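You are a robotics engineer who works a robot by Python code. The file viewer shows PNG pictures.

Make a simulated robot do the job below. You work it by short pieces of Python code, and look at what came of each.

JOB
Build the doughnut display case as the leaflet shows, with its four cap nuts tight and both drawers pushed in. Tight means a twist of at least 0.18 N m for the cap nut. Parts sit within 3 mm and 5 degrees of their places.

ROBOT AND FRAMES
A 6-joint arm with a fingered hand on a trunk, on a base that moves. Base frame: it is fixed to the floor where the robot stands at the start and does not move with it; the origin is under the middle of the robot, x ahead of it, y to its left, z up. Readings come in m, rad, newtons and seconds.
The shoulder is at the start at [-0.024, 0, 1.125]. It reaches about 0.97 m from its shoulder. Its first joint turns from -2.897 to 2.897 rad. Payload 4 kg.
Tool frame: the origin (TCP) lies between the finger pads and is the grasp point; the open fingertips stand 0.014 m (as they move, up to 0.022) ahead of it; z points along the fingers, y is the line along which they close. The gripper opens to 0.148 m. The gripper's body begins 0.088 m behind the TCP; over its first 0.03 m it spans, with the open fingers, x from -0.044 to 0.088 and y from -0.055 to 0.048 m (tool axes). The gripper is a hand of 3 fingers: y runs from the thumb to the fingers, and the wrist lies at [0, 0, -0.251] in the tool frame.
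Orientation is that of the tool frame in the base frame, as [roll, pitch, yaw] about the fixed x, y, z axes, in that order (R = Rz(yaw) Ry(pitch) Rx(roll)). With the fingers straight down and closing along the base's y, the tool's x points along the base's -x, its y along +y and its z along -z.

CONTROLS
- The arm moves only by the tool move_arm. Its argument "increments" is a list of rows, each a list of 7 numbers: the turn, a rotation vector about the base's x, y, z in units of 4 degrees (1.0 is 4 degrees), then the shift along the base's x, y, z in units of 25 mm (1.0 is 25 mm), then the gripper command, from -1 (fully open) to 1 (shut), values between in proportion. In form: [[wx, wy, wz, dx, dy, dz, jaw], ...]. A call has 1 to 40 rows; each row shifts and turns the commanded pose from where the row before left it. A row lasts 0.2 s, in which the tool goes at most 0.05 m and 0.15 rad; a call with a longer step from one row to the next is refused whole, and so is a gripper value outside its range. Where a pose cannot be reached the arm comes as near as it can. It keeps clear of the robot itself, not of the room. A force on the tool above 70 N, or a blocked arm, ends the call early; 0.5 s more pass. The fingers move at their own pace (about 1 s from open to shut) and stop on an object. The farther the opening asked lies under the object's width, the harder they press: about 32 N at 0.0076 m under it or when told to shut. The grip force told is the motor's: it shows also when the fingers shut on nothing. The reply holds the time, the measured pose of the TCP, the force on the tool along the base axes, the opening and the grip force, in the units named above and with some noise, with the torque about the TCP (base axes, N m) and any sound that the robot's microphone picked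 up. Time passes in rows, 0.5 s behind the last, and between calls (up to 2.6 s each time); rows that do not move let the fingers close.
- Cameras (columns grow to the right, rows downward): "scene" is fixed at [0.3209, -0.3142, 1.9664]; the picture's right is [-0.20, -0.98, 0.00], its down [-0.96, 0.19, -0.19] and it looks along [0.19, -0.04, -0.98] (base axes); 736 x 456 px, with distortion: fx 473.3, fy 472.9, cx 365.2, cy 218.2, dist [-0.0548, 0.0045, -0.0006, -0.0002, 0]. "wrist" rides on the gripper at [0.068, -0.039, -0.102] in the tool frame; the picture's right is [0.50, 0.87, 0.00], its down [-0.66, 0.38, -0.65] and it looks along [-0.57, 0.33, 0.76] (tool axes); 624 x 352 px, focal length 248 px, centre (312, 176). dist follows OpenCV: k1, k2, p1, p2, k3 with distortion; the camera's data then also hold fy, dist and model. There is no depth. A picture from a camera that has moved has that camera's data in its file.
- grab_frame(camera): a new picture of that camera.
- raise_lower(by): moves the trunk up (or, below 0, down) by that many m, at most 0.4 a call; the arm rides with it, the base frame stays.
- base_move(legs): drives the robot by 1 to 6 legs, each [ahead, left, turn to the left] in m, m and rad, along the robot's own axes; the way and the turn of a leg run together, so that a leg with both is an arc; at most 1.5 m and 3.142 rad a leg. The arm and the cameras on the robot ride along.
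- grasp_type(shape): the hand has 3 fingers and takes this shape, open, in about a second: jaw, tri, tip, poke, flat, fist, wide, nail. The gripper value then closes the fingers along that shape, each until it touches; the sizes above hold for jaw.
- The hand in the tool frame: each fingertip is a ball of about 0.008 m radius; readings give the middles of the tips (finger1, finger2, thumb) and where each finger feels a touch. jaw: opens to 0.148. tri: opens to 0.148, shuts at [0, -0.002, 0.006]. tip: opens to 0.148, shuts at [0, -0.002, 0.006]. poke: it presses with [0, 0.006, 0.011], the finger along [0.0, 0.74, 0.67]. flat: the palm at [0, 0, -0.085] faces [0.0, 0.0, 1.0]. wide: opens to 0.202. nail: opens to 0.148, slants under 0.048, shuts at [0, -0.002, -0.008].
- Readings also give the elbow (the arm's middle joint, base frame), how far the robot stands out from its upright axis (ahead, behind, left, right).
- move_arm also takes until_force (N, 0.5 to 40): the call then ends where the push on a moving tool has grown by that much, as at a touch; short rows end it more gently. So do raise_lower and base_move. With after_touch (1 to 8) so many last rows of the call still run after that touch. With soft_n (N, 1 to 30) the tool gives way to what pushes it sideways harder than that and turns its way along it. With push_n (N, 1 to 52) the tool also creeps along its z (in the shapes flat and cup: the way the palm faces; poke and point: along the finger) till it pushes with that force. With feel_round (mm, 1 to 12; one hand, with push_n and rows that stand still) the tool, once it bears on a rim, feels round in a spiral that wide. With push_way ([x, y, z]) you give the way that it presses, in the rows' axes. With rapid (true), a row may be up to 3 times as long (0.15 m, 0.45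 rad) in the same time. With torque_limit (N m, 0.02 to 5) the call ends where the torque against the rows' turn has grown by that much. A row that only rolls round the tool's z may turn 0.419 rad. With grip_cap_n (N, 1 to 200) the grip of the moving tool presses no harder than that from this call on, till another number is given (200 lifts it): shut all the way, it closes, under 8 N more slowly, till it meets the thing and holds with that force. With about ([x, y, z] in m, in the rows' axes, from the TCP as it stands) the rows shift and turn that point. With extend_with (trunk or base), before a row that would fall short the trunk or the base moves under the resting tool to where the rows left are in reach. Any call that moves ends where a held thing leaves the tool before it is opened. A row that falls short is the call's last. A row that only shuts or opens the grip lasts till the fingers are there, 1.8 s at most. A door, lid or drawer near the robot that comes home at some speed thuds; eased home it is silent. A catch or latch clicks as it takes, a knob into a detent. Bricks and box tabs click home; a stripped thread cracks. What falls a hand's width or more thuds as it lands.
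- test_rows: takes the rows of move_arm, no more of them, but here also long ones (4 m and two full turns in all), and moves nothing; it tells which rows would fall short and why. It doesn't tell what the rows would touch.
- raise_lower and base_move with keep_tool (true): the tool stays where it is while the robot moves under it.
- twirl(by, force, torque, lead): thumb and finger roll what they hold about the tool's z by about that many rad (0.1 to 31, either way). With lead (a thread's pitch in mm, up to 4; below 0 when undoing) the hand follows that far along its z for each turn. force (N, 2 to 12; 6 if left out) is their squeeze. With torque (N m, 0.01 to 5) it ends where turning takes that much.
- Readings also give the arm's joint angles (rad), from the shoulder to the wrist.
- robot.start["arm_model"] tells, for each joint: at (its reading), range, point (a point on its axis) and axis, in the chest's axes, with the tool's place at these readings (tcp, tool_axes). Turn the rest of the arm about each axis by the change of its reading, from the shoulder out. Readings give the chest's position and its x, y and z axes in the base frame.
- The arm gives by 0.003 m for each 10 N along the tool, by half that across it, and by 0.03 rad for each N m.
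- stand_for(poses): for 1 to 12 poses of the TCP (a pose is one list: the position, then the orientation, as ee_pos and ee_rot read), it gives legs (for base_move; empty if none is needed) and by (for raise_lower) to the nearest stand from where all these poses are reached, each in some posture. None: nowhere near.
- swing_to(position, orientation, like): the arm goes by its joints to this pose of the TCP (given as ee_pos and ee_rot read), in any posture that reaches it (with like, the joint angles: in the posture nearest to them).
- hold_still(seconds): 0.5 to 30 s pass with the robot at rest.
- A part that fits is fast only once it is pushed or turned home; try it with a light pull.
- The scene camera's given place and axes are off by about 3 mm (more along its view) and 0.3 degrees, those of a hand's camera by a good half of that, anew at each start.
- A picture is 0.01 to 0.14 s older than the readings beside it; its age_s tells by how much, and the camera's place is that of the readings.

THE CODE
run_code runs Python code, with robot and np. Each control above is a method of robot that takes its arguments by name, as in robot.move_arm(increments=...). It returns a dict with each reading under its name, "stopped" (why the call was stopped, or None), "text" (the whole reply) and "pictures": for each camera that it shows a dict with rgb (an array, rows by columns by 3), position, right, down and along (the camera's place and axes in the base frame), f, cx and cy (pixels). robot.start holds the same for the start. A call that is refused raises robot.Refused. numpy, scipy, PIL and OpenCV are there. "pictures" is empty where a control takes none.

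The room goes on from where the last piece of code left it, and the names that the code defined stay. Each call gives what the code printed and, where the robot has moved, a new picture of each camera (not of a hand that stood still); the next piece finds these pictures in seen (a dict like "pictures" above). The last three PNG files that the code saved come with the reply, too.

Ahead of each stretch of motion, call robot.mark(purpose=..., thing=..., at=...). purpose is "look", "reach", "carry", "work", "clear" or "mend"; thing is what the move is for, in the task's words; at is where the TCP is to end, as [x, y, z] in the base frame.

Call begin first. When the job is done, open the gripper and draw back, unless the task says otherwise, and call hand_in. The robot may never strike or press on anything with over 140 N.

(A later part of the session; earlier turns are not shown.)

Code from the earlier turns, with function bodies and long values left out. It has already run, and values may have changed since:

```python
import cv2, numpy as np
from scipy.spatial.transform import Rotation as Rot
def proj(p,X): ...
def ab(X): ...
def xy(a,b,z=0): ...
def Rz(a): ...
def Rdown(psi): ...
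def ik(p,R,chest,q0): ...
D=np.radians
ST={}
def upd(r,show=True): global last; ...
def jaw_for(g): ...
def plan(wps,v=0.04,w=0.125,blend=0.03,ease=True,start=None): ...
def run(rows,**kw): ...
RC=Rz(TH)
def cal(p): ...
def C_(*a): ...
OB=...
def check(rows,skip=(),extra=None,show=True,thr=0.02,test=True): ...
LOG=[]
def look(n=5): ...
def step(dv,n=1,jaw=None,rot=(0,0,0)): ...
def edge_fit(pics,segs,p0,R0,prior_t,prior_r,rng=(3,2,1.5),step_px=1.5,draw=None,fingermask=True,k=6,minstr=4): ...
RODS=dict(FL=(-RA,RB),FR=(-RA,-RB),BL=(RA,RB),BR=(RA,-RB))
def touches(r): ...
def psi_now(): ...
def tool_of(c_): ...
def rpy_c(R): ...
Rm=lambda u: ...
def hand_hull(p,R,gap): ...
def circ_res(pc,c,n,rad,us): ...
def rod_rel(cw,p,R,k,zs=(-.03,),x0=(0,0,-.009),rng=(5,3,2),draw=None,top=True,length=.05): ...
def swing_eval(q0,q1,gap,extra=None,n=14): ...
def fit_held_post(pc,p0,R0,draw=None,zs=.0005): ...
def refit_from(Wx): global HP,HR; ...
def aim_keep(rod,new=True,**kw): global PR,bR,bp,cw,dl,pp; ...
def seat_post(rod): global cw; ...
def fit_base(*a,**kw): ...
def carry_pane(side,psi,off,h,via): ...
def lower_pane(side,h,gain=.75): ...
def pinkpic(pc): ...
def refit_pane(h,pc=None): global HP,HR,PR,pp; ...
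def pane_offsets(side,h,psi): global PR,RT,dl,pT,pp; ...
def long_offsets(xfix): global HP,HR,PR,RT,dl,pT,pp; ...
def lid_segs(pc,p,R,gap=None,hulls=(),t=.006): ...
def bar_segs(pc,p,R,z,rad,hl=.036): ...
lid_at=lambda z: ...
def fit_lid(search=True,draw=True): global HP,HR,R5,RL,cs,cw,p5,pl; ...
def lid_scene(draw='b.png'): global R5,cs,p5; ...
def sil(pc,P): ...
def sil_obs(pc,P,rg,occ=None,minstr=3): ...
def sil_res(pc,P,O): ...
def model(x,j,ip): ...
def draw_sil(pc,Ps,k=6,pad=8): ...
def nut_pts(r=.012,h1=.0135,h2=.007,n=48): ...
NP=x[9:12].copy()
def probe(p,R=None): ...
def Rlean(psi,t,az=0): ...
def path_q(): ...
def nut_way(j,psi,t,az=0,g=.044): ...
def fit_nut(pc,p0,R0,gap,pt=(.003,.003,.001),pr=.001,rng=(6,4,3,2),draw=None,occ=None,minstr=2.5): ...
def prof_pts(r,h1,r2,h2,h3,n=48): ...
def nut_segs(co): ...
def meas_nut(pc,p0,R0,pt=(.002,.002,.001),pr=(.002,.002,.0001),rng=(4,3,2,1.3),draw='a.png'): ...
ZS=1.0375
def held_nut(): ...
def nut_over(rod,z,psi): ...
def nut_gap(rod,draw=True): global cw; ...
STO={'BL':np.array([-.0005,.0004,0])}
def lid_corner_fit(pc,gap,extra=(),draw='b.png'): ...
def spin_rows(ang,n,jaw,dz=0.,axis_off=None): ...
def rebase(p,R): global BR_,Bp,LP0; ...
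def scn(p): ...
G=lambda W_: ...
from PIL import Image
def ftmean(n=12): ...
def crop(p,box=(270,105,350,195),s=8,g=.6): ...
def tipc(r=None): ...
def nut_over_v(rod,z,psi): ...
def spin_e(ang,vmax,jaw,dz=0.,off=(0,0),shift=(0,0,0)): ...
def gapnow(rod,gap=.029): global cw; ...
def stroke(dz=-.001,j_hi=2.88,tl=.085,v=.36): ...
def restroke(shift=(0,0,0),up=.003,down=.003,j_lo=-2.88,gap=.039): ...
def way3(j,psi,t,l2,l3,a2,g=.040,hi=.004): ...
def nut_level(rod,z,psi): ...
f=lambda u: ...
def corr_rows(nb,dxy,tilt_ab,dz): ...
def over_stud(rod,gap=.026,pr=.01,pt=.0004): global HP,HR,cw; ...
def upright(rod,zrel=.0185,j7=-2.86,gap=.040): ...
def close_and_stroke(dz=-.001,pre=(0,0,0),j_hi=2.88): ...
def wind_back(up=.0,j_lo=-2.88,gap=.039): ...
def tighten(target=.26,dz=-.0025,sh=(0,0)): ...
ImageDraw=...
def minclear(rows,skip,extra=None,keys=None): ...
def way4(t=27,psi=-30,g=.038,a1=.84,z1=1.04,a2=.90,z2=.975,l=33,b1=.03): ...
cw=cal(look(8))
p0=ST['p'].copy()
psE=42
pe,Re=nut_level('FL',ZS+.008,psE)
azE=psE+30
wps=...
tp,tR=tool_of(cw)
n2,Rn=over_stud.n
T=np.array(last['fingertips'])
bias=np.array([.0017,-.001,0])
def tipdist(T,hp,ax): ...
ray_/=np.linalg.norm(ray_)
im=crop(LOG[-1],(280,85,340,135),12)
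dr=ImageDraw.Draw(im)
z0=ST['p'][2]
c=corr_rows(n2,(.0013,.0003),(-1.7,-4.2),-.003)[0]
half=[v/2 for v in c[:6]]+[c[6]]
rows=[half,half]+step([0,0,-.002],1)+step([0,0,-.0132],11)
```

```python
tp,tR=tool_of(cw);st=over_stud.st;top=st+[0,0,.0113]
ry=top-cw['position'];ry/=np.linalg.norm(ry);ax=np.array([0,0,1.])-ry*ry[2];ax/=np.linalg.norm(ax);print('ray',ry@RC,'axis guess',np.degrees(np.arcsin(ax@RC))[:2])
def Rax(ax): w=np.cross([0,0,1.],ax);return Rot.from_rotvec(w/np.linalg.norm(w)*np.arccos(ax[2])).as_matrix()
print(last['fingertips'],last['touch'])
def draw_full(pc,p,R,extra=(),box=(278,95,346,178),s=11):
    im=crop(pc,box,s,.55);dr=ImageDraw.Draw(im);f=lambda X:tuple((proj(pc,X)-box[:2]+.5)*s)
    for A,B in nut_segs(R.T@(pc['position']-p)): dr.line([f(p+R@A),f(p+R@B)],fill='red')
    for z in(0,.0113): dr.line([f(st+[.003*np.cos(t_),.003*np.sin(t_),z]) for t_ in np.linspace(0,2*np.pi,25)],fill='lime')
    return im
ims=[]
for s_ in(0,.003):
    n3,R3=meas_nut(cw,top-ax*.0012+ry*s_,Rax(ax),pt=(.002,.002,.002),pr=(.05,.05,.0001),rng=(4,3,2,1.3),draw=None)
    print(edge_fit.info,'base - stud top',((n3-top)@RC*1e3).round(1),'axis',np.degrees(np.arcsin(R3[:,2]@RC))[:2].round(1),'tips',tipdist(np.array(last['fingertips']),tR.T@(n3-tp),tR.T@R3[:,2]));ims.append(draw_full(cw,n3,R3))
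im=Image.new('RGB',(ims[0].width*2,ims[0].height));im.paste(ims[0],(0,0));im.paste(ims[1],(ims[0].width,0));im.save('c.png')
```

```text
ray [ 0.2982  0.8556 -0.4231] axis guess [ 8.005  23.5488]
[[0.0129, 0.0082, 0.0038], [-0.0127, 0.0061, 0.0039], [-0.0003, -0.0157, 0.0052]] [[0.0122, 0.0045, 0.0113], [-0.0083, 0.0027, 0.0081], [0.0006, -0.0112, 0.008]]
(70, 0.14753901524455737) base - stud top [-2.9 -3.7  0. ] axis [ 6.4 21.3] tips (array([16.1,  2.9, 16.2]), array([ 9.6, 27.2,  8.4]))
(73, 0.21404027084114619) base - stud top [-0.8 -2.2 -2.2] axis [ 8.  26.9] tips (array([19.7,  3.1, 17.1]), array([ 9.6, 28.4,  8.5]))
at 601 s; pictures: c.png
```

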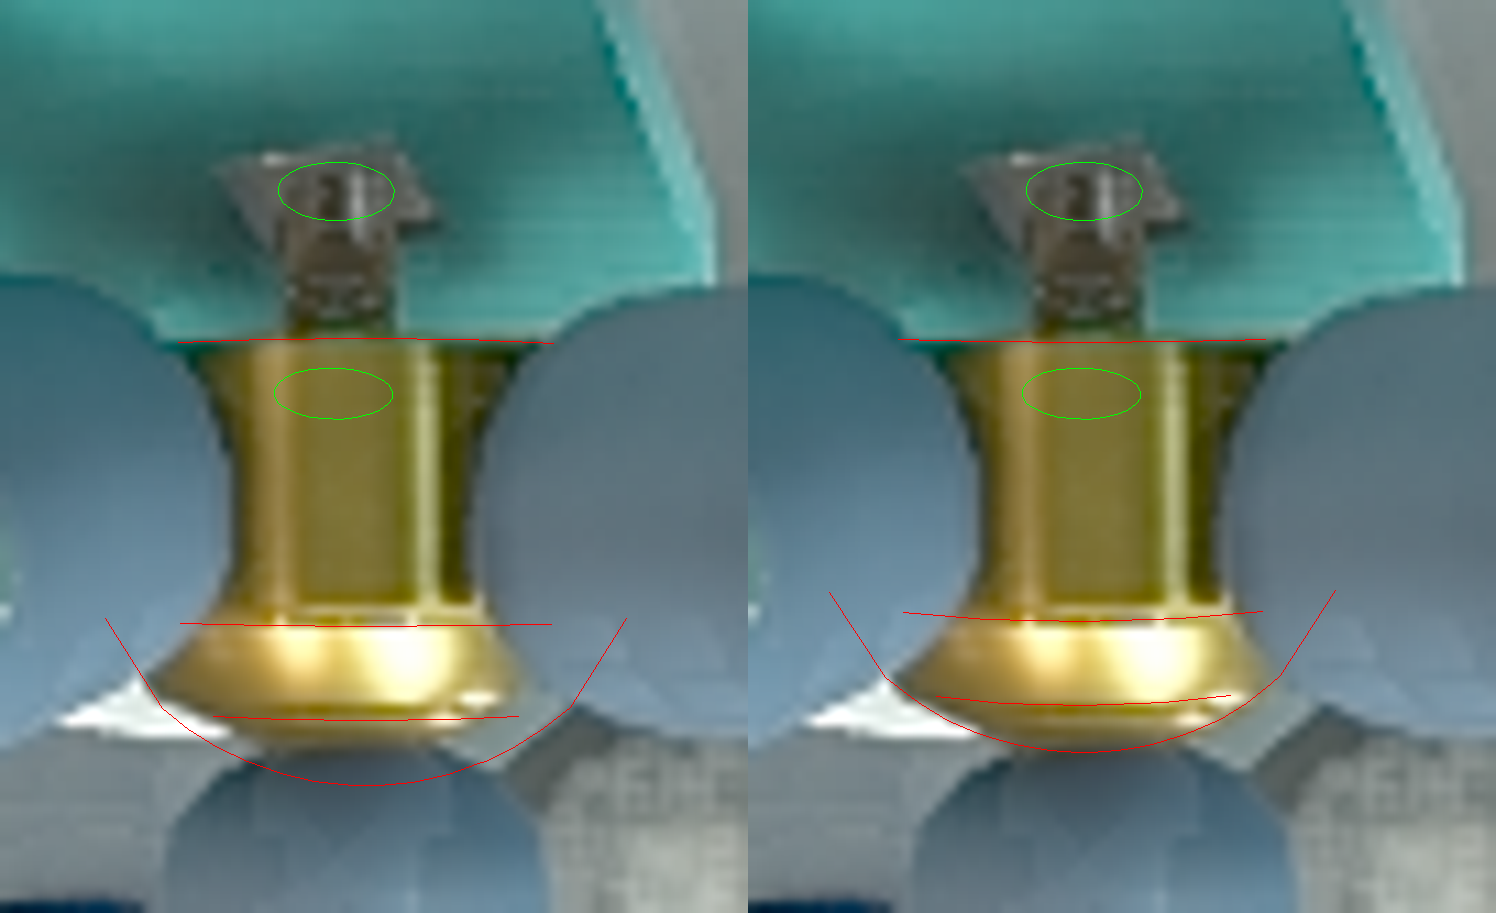

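```python
piv=ST['p']+(top-[0,0,.0025]-tp)
u=np.array([R3[0,2],R3[1,2],0]);u/=np.linalg.norm(u);wax=-np.cross([0,0,1.],u)
def roll_about(ang,shift,n):
    W=[]
    for i in range(1,n+1):
        dR=Rot.from_rotvec(wax*D(ang)*i/n).as_matrix();W.append((piv+dR@(ST['p']-piv)+np.array(shift)*i/n,dR@ST['R']))
    return W
for ang in(14,25):
    W=roll_about(ang,-u*.001+[0,0,-.001],5);rows=plan(W,v=.02,w=.06,blend=.001);check(rows,skip=('rodFL',),thr=.03,test=True);print(ab(W[-1][0]))
```

```text
rows 6 ik 0.0319 q [-0.13 -0.07  0.    2.38  1.12  0.7  -3.  ] step 0.09 | would fall short: row 3, 4 (row 3: joint 6 at its end (1 is at the shoulder); short by 0.004 m and 0.07 rad; another posture of the arm reaches the last pose; with extend_with the robot looks for a place from which the rows are in reach) | near: {'setFL': (17, 'f1', 5), 'lid': (11, 'f1', 5), 'handle': (28, 'th', 0), 'wallL': (20, 'th', 5)}
[0.5603 0.1978 1.055 ]
rows 9 ik 0.0646 q [-0.08 -0.06  0.    2.37  1.16  0.79 -3.  ] step 0.08 | would fall short: row 3, 4, 5, 6, 7 (row 3: joint 6 at its end (1 is at the shoulder); short by 0.002 m and 0.052 rad; another posture of the arm reaches the last pose; with extend_with the robot looks for a place from which the rows are in reach) | near: {'setFL': (15, 'f1', 8), 'lid': (9, 'f1', 8), 'handle': (28, 'th', 0), 'wallL': (20, 'th', 8)}
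[0.5592 0.1941 1.0528]
at 601 s; pictures: scene, wrist
```

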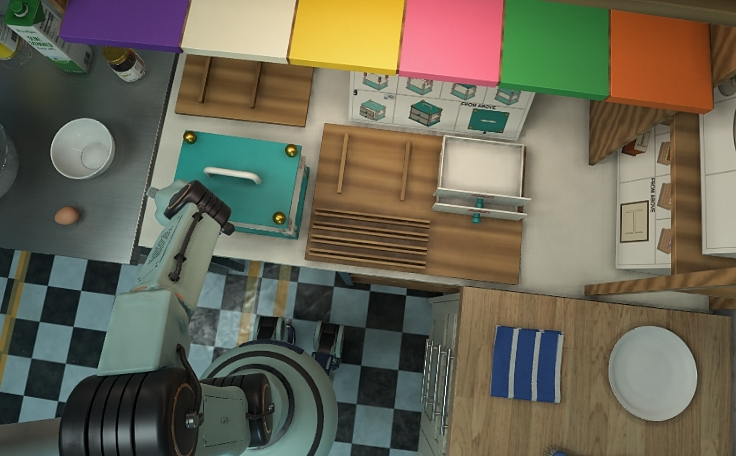

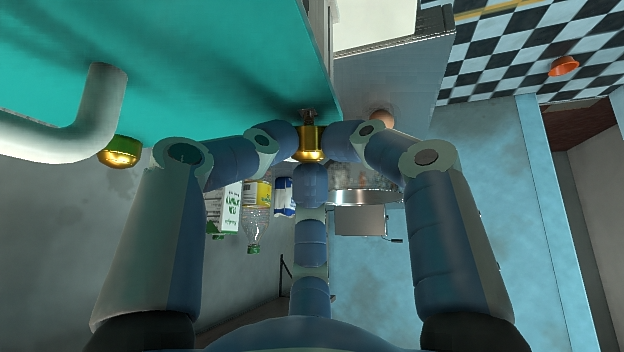

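```python
print(ST['q'])
def roll_about(ang,yaw,shift,n):
    W=[]
    for i in range(1,n+1):
        dR=Rz(D(yaw)*i/n)@Rot.from_rotvec(wax*D(ang)*i/n).as_matrix();W.append((piv+dR@(ST['p']-piv)+Rz(D(yaw)*i/n)@np.array(shift)*i/n,dR@ST['R']))
    return W
for ang,yaw in((10,0),(10,-6),(14,-8),(14,-14),(20,-14),(20,-22),(25,-22)):
    W=roll_about(ang,yaw,-u*.001+[0,0,-.001],5);rows=plan(W,v=.02,w=.06,blend=.001);print(ang,yaw,end=' ');check(rows,skip=('rodFL','setFL','wallL'),thr=.02,test=False)
```

```text
[-0.213 -0.068  0.     2.351  0.937  0.604 -2.841]
10 0 rows 5 ik 0.02 q [-0.15 -0.07  0.    2.38  1.1   0.67 -3.  ] step 0.1 | every row | near: {'lid': (12, 'f1', 4)}
10 -6 rows 5 ik 0.0169 q [-0.17 -0.1   0.    2.43  1.2   0.59 -3.  ] step 0.12 | every row | near: {'lid': (12, 'f1', 4)}
14 -8 rows 7 ik 0.0281 q [-0.16 -0.12  0.    2.45  1.24  0.59 -3.  ] step 0.11 | every row | near: {'lid': (11, 'f1', 6)}
14 -14 rows 8 ik 0.0261 q [-0.2  -0.15  0.    2.5   1.35  0.5  -3.  ] step 0.11 | every row | near: {'lid': (11, 'f1', 7)}
20 -14 rows 9 ik 0.0444 q [-0.17 -0.16  0.    2.5   1.36  0.54 -3.  ] step 0.12 | every row | near: {'lid': (10, 'f1', 8)}
20 -22 rows 11 ik 0.0433 q [-0.24 -0.21  0.    2.55  1.5   0.42 -3.  ] step 0.11 | every row | near: {'lid': (10, 'f1', 10)}
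25 -22 rows 12 ik 0.0586 q [-0.21 -0.22  0.    2.56  1.51  0.46 -3.  ] step 0.11 | every row | near: {'lid': (9, 'f1', 11)}
at 601 s; pictures: none, as the robot has not moved
```

```python
robot.mark(purpose='mend',thing='cap nut',at=[float(v) for v in ST['p']-u*.005-[0,0,.003]])
W=roll_about(4.5,0,-u*.003+[0,0,-.0015],4);rows=plan(W,v=.0018,w=.03,blend=.0005,ease=False)
def nutstate(nb,Rb,pt=.002):
    global cw,st,top
    cw=cal(look(8));tp,tR=tool_of(cw)
    lp,lR=lid_corner_fit(cw,.022,[nut_pts(*NP)@Rb.T+nb],draw=None);st=lp+lR@([*RODS['FL'],0]+STO['FL']);top=st+[0,0,.0113]
    n3,R3=meas_nut(cw,nb,Rb,pt=(pt,pt,pt),pr=(.15,.15,.0001),rng=(5,4,3,2,1.3),draw=None)
    print(edge_fit.info,'base - stud top',((n3-top)@RC*1e3).round(1),'axis',np.degrees(np.arcsin(R3[:,2]@RC))[:2].round(1))
    draw_full(cw,n3,R3,box=(270,85,354,178),s=9).save('c.png');return n3,R3
if check(rows,skip=('rodFL','setFL','wallL'),thr=.015):
    r=run(rows,until_force=5);tipc();print(ST['q'])
    n3,R3=nutstate(top-[0,0,.004],Rax(np.r_[u[:2]*np.sin(D(15)),np.cos(D(15))]))
```

```text
rows 3 ik 0.0039 q [-0.16 -0.07  0.    2.39  1.07  0.64 -3.  ] step 0.07 | every row is in reach | near: {'lid': (12, 'f1', 2)}
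t 602.1 stop None | ab [0.5626 0.2006 1.0581] F [0.2, 0.2, 0.0] T [0.03, -0.01, -0.02] gap 0.0195 grip 4.9
tips centre [ 0.5 -0.1] radius 13.9 z [4.  3.7 3.4] touch [[0.0123, 0.0015, 0.0117], [-0.0105, 0.003, 0.0108], [-0.0007, -0.0096, 0.0092]]
[-0.162 -0.065  0.     2.384  1.079  0.637 -3.002]
cam in tool [ 0.0684 -0.0387 -0.1017] [-0.21 -0.04  0.09]
(60, 0.3406032120318561) base - stud top [-2.7  2.2 -6.5] axis [ 4.3 14.3]
at 602 s; pictures: scene, wrist, c.png
```

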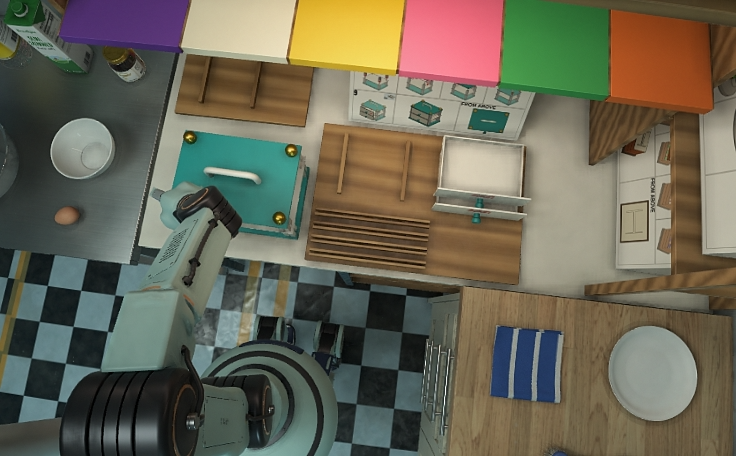

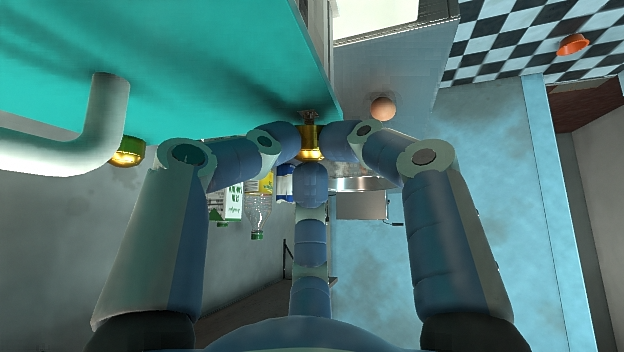

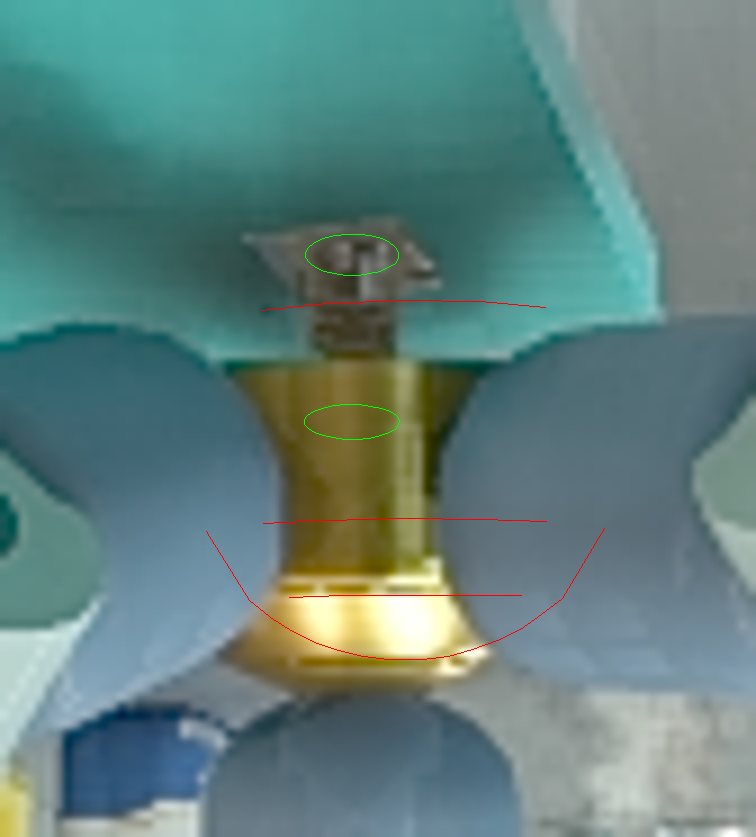

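```python
tp,tR=tool_of(cw)
ry=top-cw['position'];ry/=np.linalg.norm(ry);ax=np.array([0,0,1.])-ry*ry[2];ax/=np.linalg.norm(ax);print('ray',ry@RC,'edge-on axis',np.degrees(np.arcsin(ax@RC))[:2])
ims=[]
for extra in(0,4):
    ax2=Rot.from_rotvec(-wax*D(extra)).as_matrix()@ax
    n3,R3=meas_nut(cw,top-ax2*.0037,Rax(ax2),pt=(.0006,.0006,.001),pr=(.04,.04,.0001),rng=(2.5,2,1.3),draw=None)
    T=np.array(last['fingertips']);Tw=(T+bias)@tR.T+tp
    print(edge_fit.info,'base - stud top',((n3-top)@RC*1e3).round(1),'axis',np.degrees(np.arcsin(R3[:,2]@RC))[:2].round(1));ims.append(draw_full(cw,n3,R3,box=(274,100,350,178),s=9))
v=np.cross([0,0,1.],u);print('tips (away, left, up) from stud top',((Tw-top)@np.stack([u,v,[0,0,1]],1)*1e3).round(1))
im=Image.new('RGB',(ims[0].width*2,ims[0].height));im.paste(ims[0],(0,0));im.paste(ims[1],(ims[0].width,0));im.save('c.png')
```

```text
ray [ 0.3066  0.8812 -0.3599] edge-on axis [ 6.7935 19.8743]
(70, 0.198963570231894) base - stud top [-0.5 -2.3 -3. ] axis [ 6.6 21. ]
(71, 0.21740501725961514) base - stud top [-0.7 -2.7 -2.9] axis [ 6.6 21.3]
tips (away, left, up) from stud top [[-12.7  13.7  12.2]
 [  2.8   0.3  25.1]
 [-13.3 -10.9  12.9]]
at 602 s; pictures: c.png
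```

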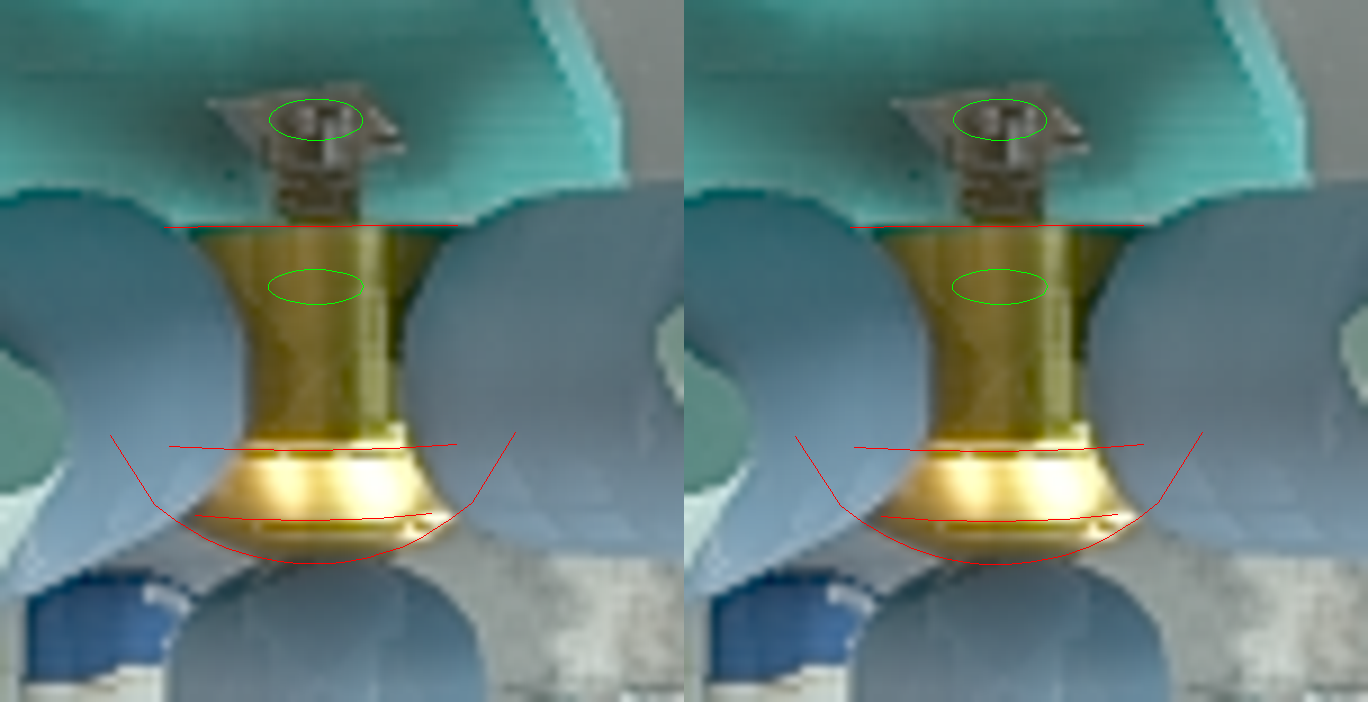

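```python
r=run(step([0,0,0],1,jaw_for(.026))+step([0,0,0],1,jaw_for(.033))+step([0,0,0],1,jaw_for(.040)));tipc();print(touches(r)[1:])
n3,R3=nutstate(top-[0,0,.0075],np.eye(3),.001)
```

```text
t 603.6 stop None | ab [0.5619 0.2002 1.0563] F [-0.8, -0.3, -0.9] T [0.01, -0.02, 0.01] gap 0.039 grip 0.1
tips centre [0.7 0.5] radius 28.1 z [6.5 6.2 5.7] touch None
[]
cam in tool [ 0.0673 -0.0397 -0.1006] [-0.15  0.04  0.23]
(77, 0.250225496403438) base - stud top [-0.8  0.8 -7.9] axis [1.1 1.1]
at 604 s; pictures: scene, wrist, c.png
```

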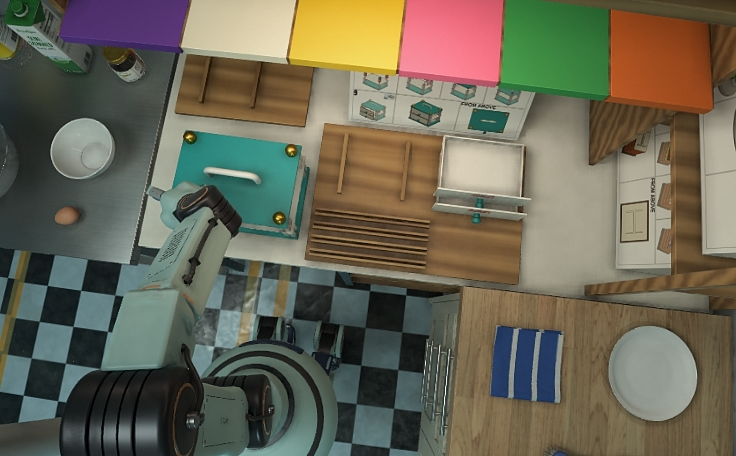

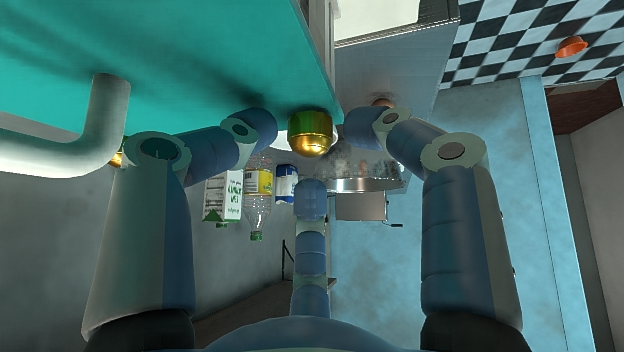

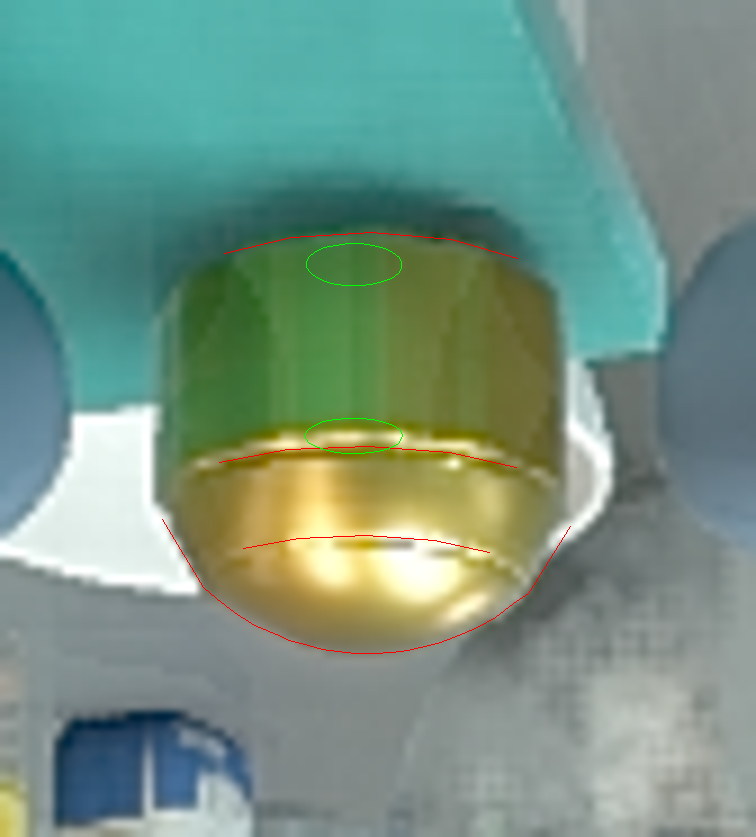

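```python
over_stud.st=st;over_stud.n=(n3,R3);P=ab(n3)
OB['nutFL']=C_(P[0],P[1],.0128,1.029,1.048)
ps_save=psi_now()
def upright(rod,zrel=.0185,j7=-2.86,ps=100):
    tp,tR=tool_of(cw);st=(over_stud.st+over_stud.n[0])/2;st[2]=over_stud.st[2]
    q=ST['q'].copy();q[4]=0;q[6]=j7
    for i in range(3):
        R=Rdown(D(ps));p=ST['p']+(st+[0,0,zrel]-R@np.array([.0017,-.0017,0])-tp);q,e=ik(p,R,ST['ch'],q);ps+=np.degrees(q[6]-j7)
    return p,R,q,ps
p,R,q,ps=upright('FL');print(ab(p),q,ps)
wps=[(p+[0,0,.0095]-u*.001,Rlean(47,20,72),jaw_for(.042)),(p+[0,0,.005],Rlean(70,7,72)),(p+[0,0,.0005],R,jaw_for(.038))]
rows=plan(wps,v=.02,w=.125,blend=.004);ok=check(rows,skip=('rodFL','setFL','wallL'),thr=.03);Q=path_q()
```

```text
[0.5619 0.2065 1.0447] [-0.5354  0.1037  0.      2.0304 -0.0866  0.895  -2.86  ] 108.37102276585644
rows 14 ik 0.0 q [-0.54  0.1   0.    2.03 -0.09  0.9  -2.86] step 0.26 | every row is in reach | near: {'lid': (4, 'f1', 13), 'handle': (16, 'th', 4), 'nutFL': (3, 'th', 13)}
min j6 0.6 min j4 2.03 j5 -0.09 0.96 j7 -2.88 -2.3
at 604 s; pictures: scene, wrist
```

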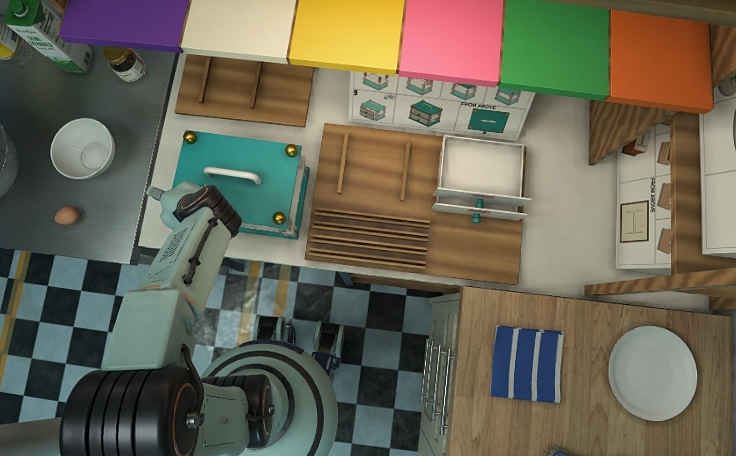

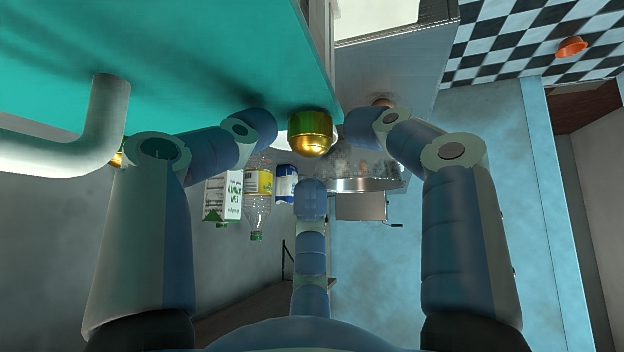

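```python
robot.mark(purpose='work',thing='cap nut',at=[float(v) for v in p-[0,0,.003]])
r=run(rows);tipc();print(ST['q'])
n2,st,lp,lR=gapnow('FL',.038)
```

```text
t 606.8 stop None | ab [0.5624 0.2074 1.0451] F [0.6, -0.8, -0.3] T [-0.02, -0.01, 0.03] gap 0.0373 grip 0.2
tips centre [ 0.1 -0.3] radius 26.9 z [5.8 6.3 6.4] touch None
[-0.539  0.105  0.     2.028 -0.093  0.899 -2.85 ]
cam in tool [ 0.0681 -0.0383 -0.102 ] [-0.03 -0.14 -0.08]
lid [0.6357 0.0989 1.0262] [-0.03 -0.03 -1.4 ] nut - stud foot [ 0.83 -0.7   5.06] nut in tool [ 1.8 -5.  14.1] (87, 0.33998443233110937)
at 607 s; pictures: scene, wrist, b.png, a.png
```

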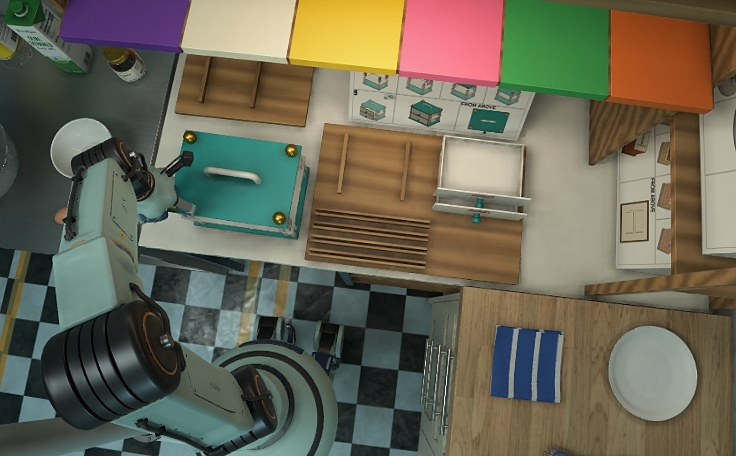

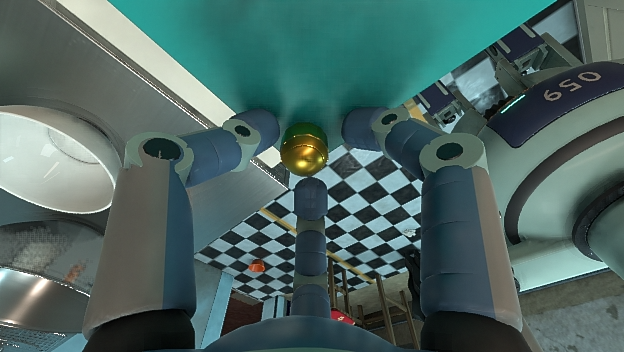

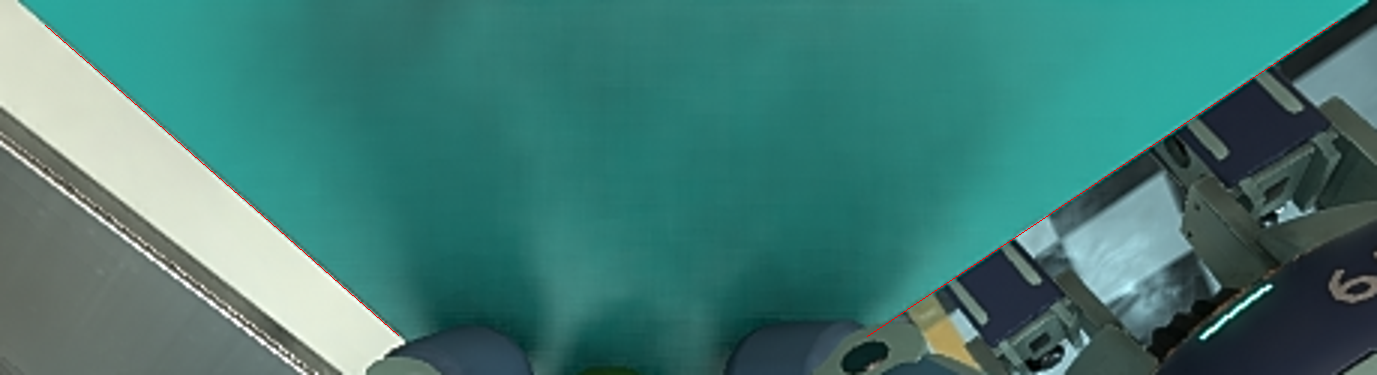

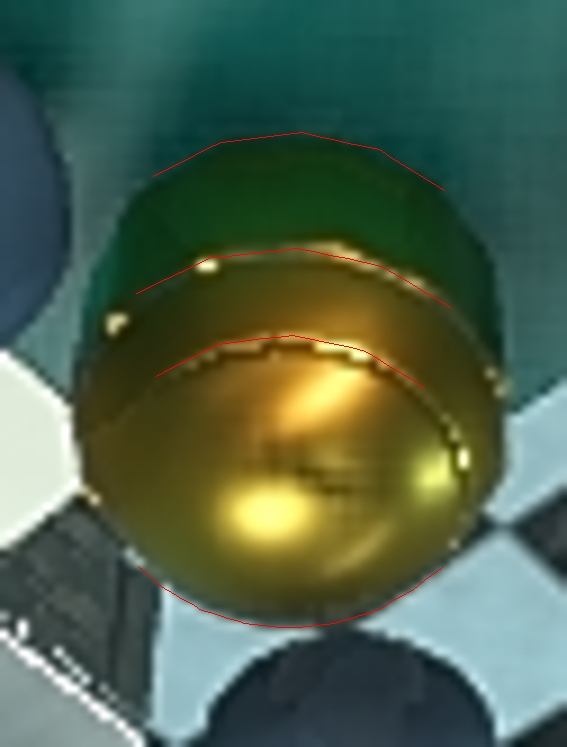

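```python
OB.pop('nutFL')
pre=ST['R']@np.array([0,-.0028,0]);pre[2]=.0003
r=close_and_stroke(-.0022,pre)
if r and not r['stopped']:
    n2,st,lp,lR=gapnow('FL',.026)
    wind_back(max(0,1.0435-ST['p'][2]));n2,st,lp,lR=gapnow('FL',.039)
```

```text
t 608.7 stop None | ab [0.5648 0.2076 1.0441] F [-1.7, -0.7, 0.0] T [-0.01, 0.0, -0.03] gap 0.029 grip 8.1
tips centre [-0.5 -0.5] radius 18.2 z [6.2 4.5 4.2] touch [[0.0123, 0.0045, 0.0054], [-0.0109, 0.0048, 0.0033], [-0.0002, -0.0128, 0.0041]]
t 612.6 stop None | ab [0.5646 0.2067 1.0447] F [-1.3, -1.9, 0.2] T [0.02, -0.03, 0.0] gap 0.0295 grip 8.5
j7 2.875
tips centre [ 0.1 -1.1] radius 17.6 z [3.8 3.4 4.2] touch [[0.012, 0.0046, 0.0037], [-0.0114, 0.0044, 0.0035], [0.0006, -0.0136, 0.0033]]
[]
cam in tool [ 0.0673 -0.0395 -0.1004] [-0.22 -0.02  0.25]
lid [0.6356 0.0988 1.0262] [-0.02 -0.   -1.38] nut - stud foot [0.27 0.07 2.7 ] nut in tool [ 1.7 -2.4 14.6] (84, 0.31581057794587986)
t 617.7 stop None | ab [0.5645 0.207  1.0442] F [0.0, 0.5, -0.7] T [0.01, 0.01, 0.01] gap 0.0394 grip 0.1
cam in tool [ 0.0648 -0.0368 -0.1019] [-0.19  0.01 -0.04]
lid [0.6321 0.101  1.0262] [ 0.02  0.01 -1.21] nut - stud foot [ 1.48 -0.76  5.43] nut in tool [ 1.4 -2.7 12.8] (90, 0.40193887902114994)
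at 618 s; pictures: scene, wrist, b.png, a.png
```

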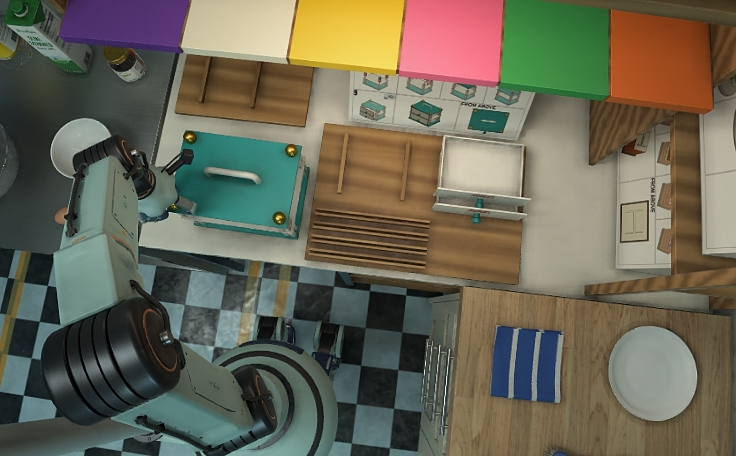

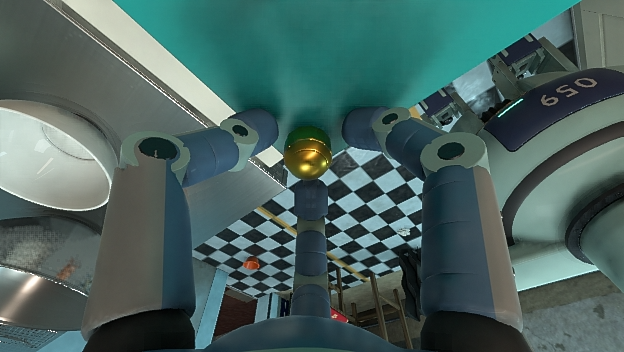

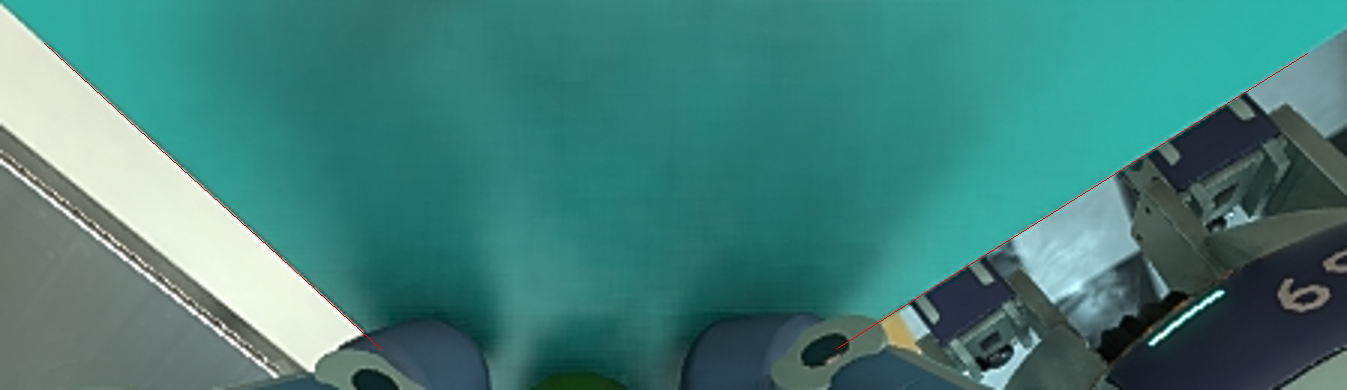

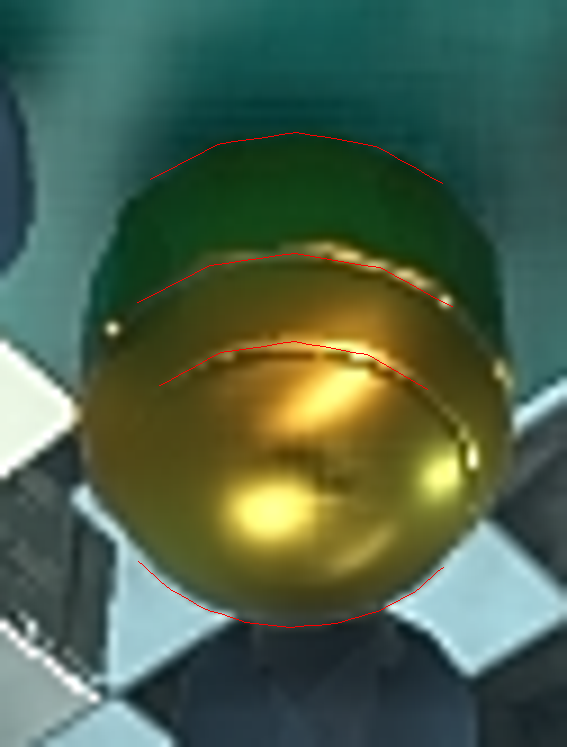

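```python
for i in range(3):
    r=close_and_stroke(-.001 if i==0 else -.0007,(0,0,.0003 if i==0 else 0))
    if not r: break
    n2,st,lp,lR=gapnow('FL',.026)
    if r['stopped']: break
    wind_back(max(0,1.0435-ST['p'][2]))
```

```text
t 619.7 stop None | ab [0.5655 0.207  1.0434] F [-0.6, -0.2, -2.5] T [0.01, -0.01, -0.01] gap 0.0301 grip 12.4
tips centre [-0.2 -1.6] radius 18.3 z [3.  3.1 3.8] touch [[0.0098, 0.0064, 0.0028], [-0.0098, 0.0064, 0.0034], [-0.0015, -0.0141, 0.0037]]
t 623.8 stop None | ab [0.5648 0.2062 1.0427] F [1.2, -0.9, -0.5] T [-0.03, 0.01, -0.01] gap 0.0295 grip 11.8
j7 2.889
tips centre [ 0.6 -2. ] radius 17.9 z [4.9 4.1 3.8] touch [[0.0105, 0.0057, 0.0038], [-0.0102, 0.006, 0.0041], [-0.0015, -0.0148, 0.004]]
[]
cam in tool [ 0.0666 -0.0398 -0.1017] [-0.09  0.18  0.  ]
lid [0.6347 0.0998 1.0262] [-0.03 -0.01 -1.21] nut - stud foot [ 1.02 -0.14  2.86] nut in tool [ 0.7 -2.6 13.6] (85, 0.29526534395434395)
t 628.8 stop None | ab [0.5652 0.2062 1.043 ] F [0.7, 0.6, 0.1] T [0.01, 0.0, 0.02] gap 0.0392 grip 0.0
t 630.4 stop None | ab [0.5649 0.2064 1.0426] F [-0.8, 0.8, 0.2] T [0.01, 0.01, -0.04] gap 0.03 grip 7.9
tips centre [-0.7 -1.7] radius 18.3 z [3.4 3.9 4.2] touch [[0.0093, 0.0058, 0.0037], [-0.0107, 0.0073, 0.0046], [0.0013, -0.014, 0.0038]]
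t 634.6 stop None | ab [0.5652 0.2062 1.0418] F [0.2, 0.4, -0.1] T [0.05, 0.0, 0.02] gap 0.0294 grip 7.6
j7 2.887
tips centre [-0.5 -1.6] radius 18.5 z [4.  3.9 4.2] touch [[0.01, 0.0061, 0.0043], [-0.0107, 0.0069, 0.0037], [0.0006, -0.0142, 0.0047]]
[]
cam in tool [ 0.0667 -0.0391 -0.1011] [-0.09  0.03 -0.01]
lid [0.6359 0.0985 1.0262] [-0.01 -0.   -1.31] nut - stud foot [0.12 0.15 1.17] nut in tool [ 1.5 -2.5 13.7] (89, 0.3348870466576738)
t 638.3 stop None | ab [0.565  0.207  1.0441] F [0.1, -0.3, -1.0] T [-0.02, 0.0, 0.0] gap 0.0395 grip 0.1
t 640.4 stop None | ab [0.5659 0.2064 1.0444] F [2.4, 0.5, 0.3] T [0.0, -0.04, 0.02] gap 0.023 grip 10.6
tips centre [-1.4 -0.1] radius 17.8 z [4.9 4.9 6.1] touch [[0.0092, 0.0054, 0.0053], [-0.0126, 0.0062, 0.0032], [-0.0004, -0.0123, 0.0053]]
t 644.5 stop None | ab [0.5659 0.2071 1.0438] F [2.6, -0.2, -0.1] T [-0.05, -0.01, 0.05] gap 0.0226 grip 11.6
j7 2.878
tips centre [-0.8 -0.4] radius 17.4 z [4.9 4.1 6.1] touch [[0.0105, 0.006, 0.0046], [-0.0124, 0.0059, 0.0039], [-0.0002, -0.0134, 0.0052]]
[]
cam in tool [ 0.0672 -0.0389 -0.102 ] [-0.25  0.03 -0.06]
lid [0.6343 0.0997 1.0262] [-0.02 -0.   -1.34] nut - stud foot [ 1.47 -0.12  2.32] nut in tool [ 0.5 -2.2 15.8] (86, 0.3806409282147185)
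t 649.0 stop None | ab [0.5659 0.207  1.0454] F [-0.5, 0.4, -0.8] T [-0.01, -0.03, 0.0] gap 0.0386 grip 0.1
at 649 s; pictures: scene, wrist, b.png, a.png
```

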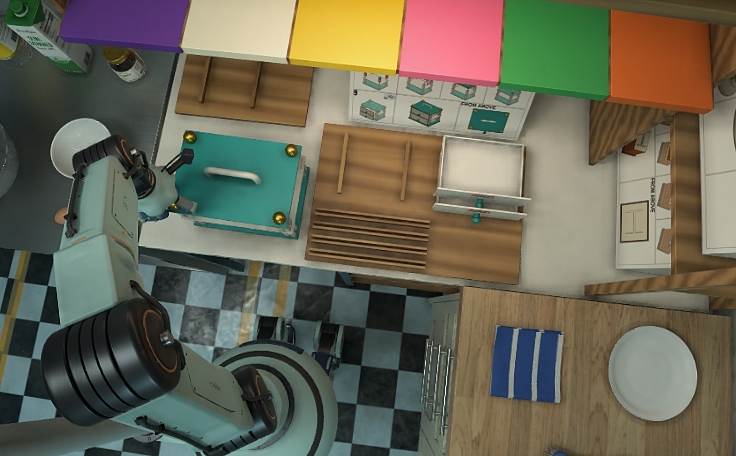

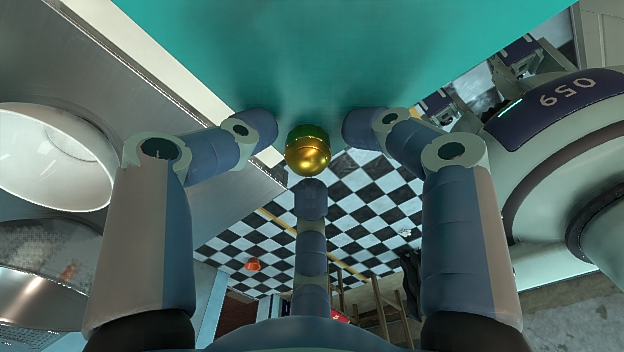

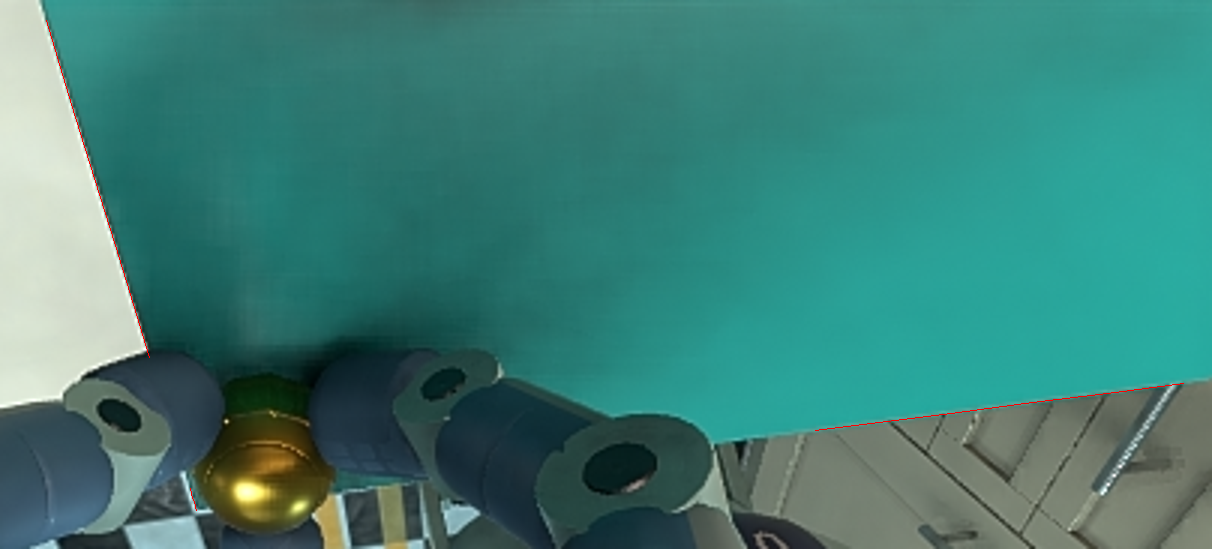

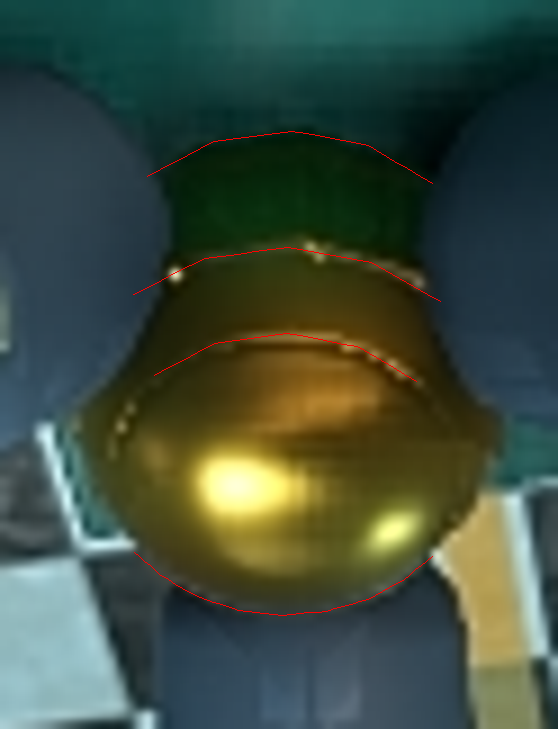

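```python
r=close_and_stroke(-.0004,(0,0,-.0022))
n2,st,lp,lR=gapnow('FL',.026)
```

```text
t 650.1 stop None | ab [0.5652 0.2065 1.0423] F [0.4, -0.8, 0.8] T [0.01, 0.03, 0.0] gap 0.0203 grip 10.8
tips centre [-0.3  0.2] radius 16.4 z [3.9 4.9 4.9] touch [[0.0087, 0.0054, 0.0049], [-0.0104, 0.0055, 0.0046], [-0.0009, -0.0124, 0.0047]]
t 652.0 stop stopped in row 8: the torque grew by the amount asked; the commanded pose is now the measured one | ab [0.5641 0.2083 1.043 ] F [-1.6, 2.2, -0.1] T [0.04, -0.08, 0.14] gap 0.0188 grip 12.1
j7 -0.871
tips centre [-0.3  0. ] radius 15.0 z [4.7 5.  6.2] touch [[0.0095, 0.0049, 0.004], [-0.0101, 0.0068, 0.0111], [0.0005, -0.0137, 0.0047]]
[]
cam in tool [ 0.0676 -0.0392 -0.1014] [-0.17  0.15  0.02]
lid [0.635  0.0987 1.026 ] [-0.   -0.11 -1.22] nut - stud foot [-0.2   0.31  0.71] nut in tool [ 0.5 -0.9 16.2] (79, 0.28918667397391457)
at 652 s; pictures: scene, wrist, b.png, a.png
```

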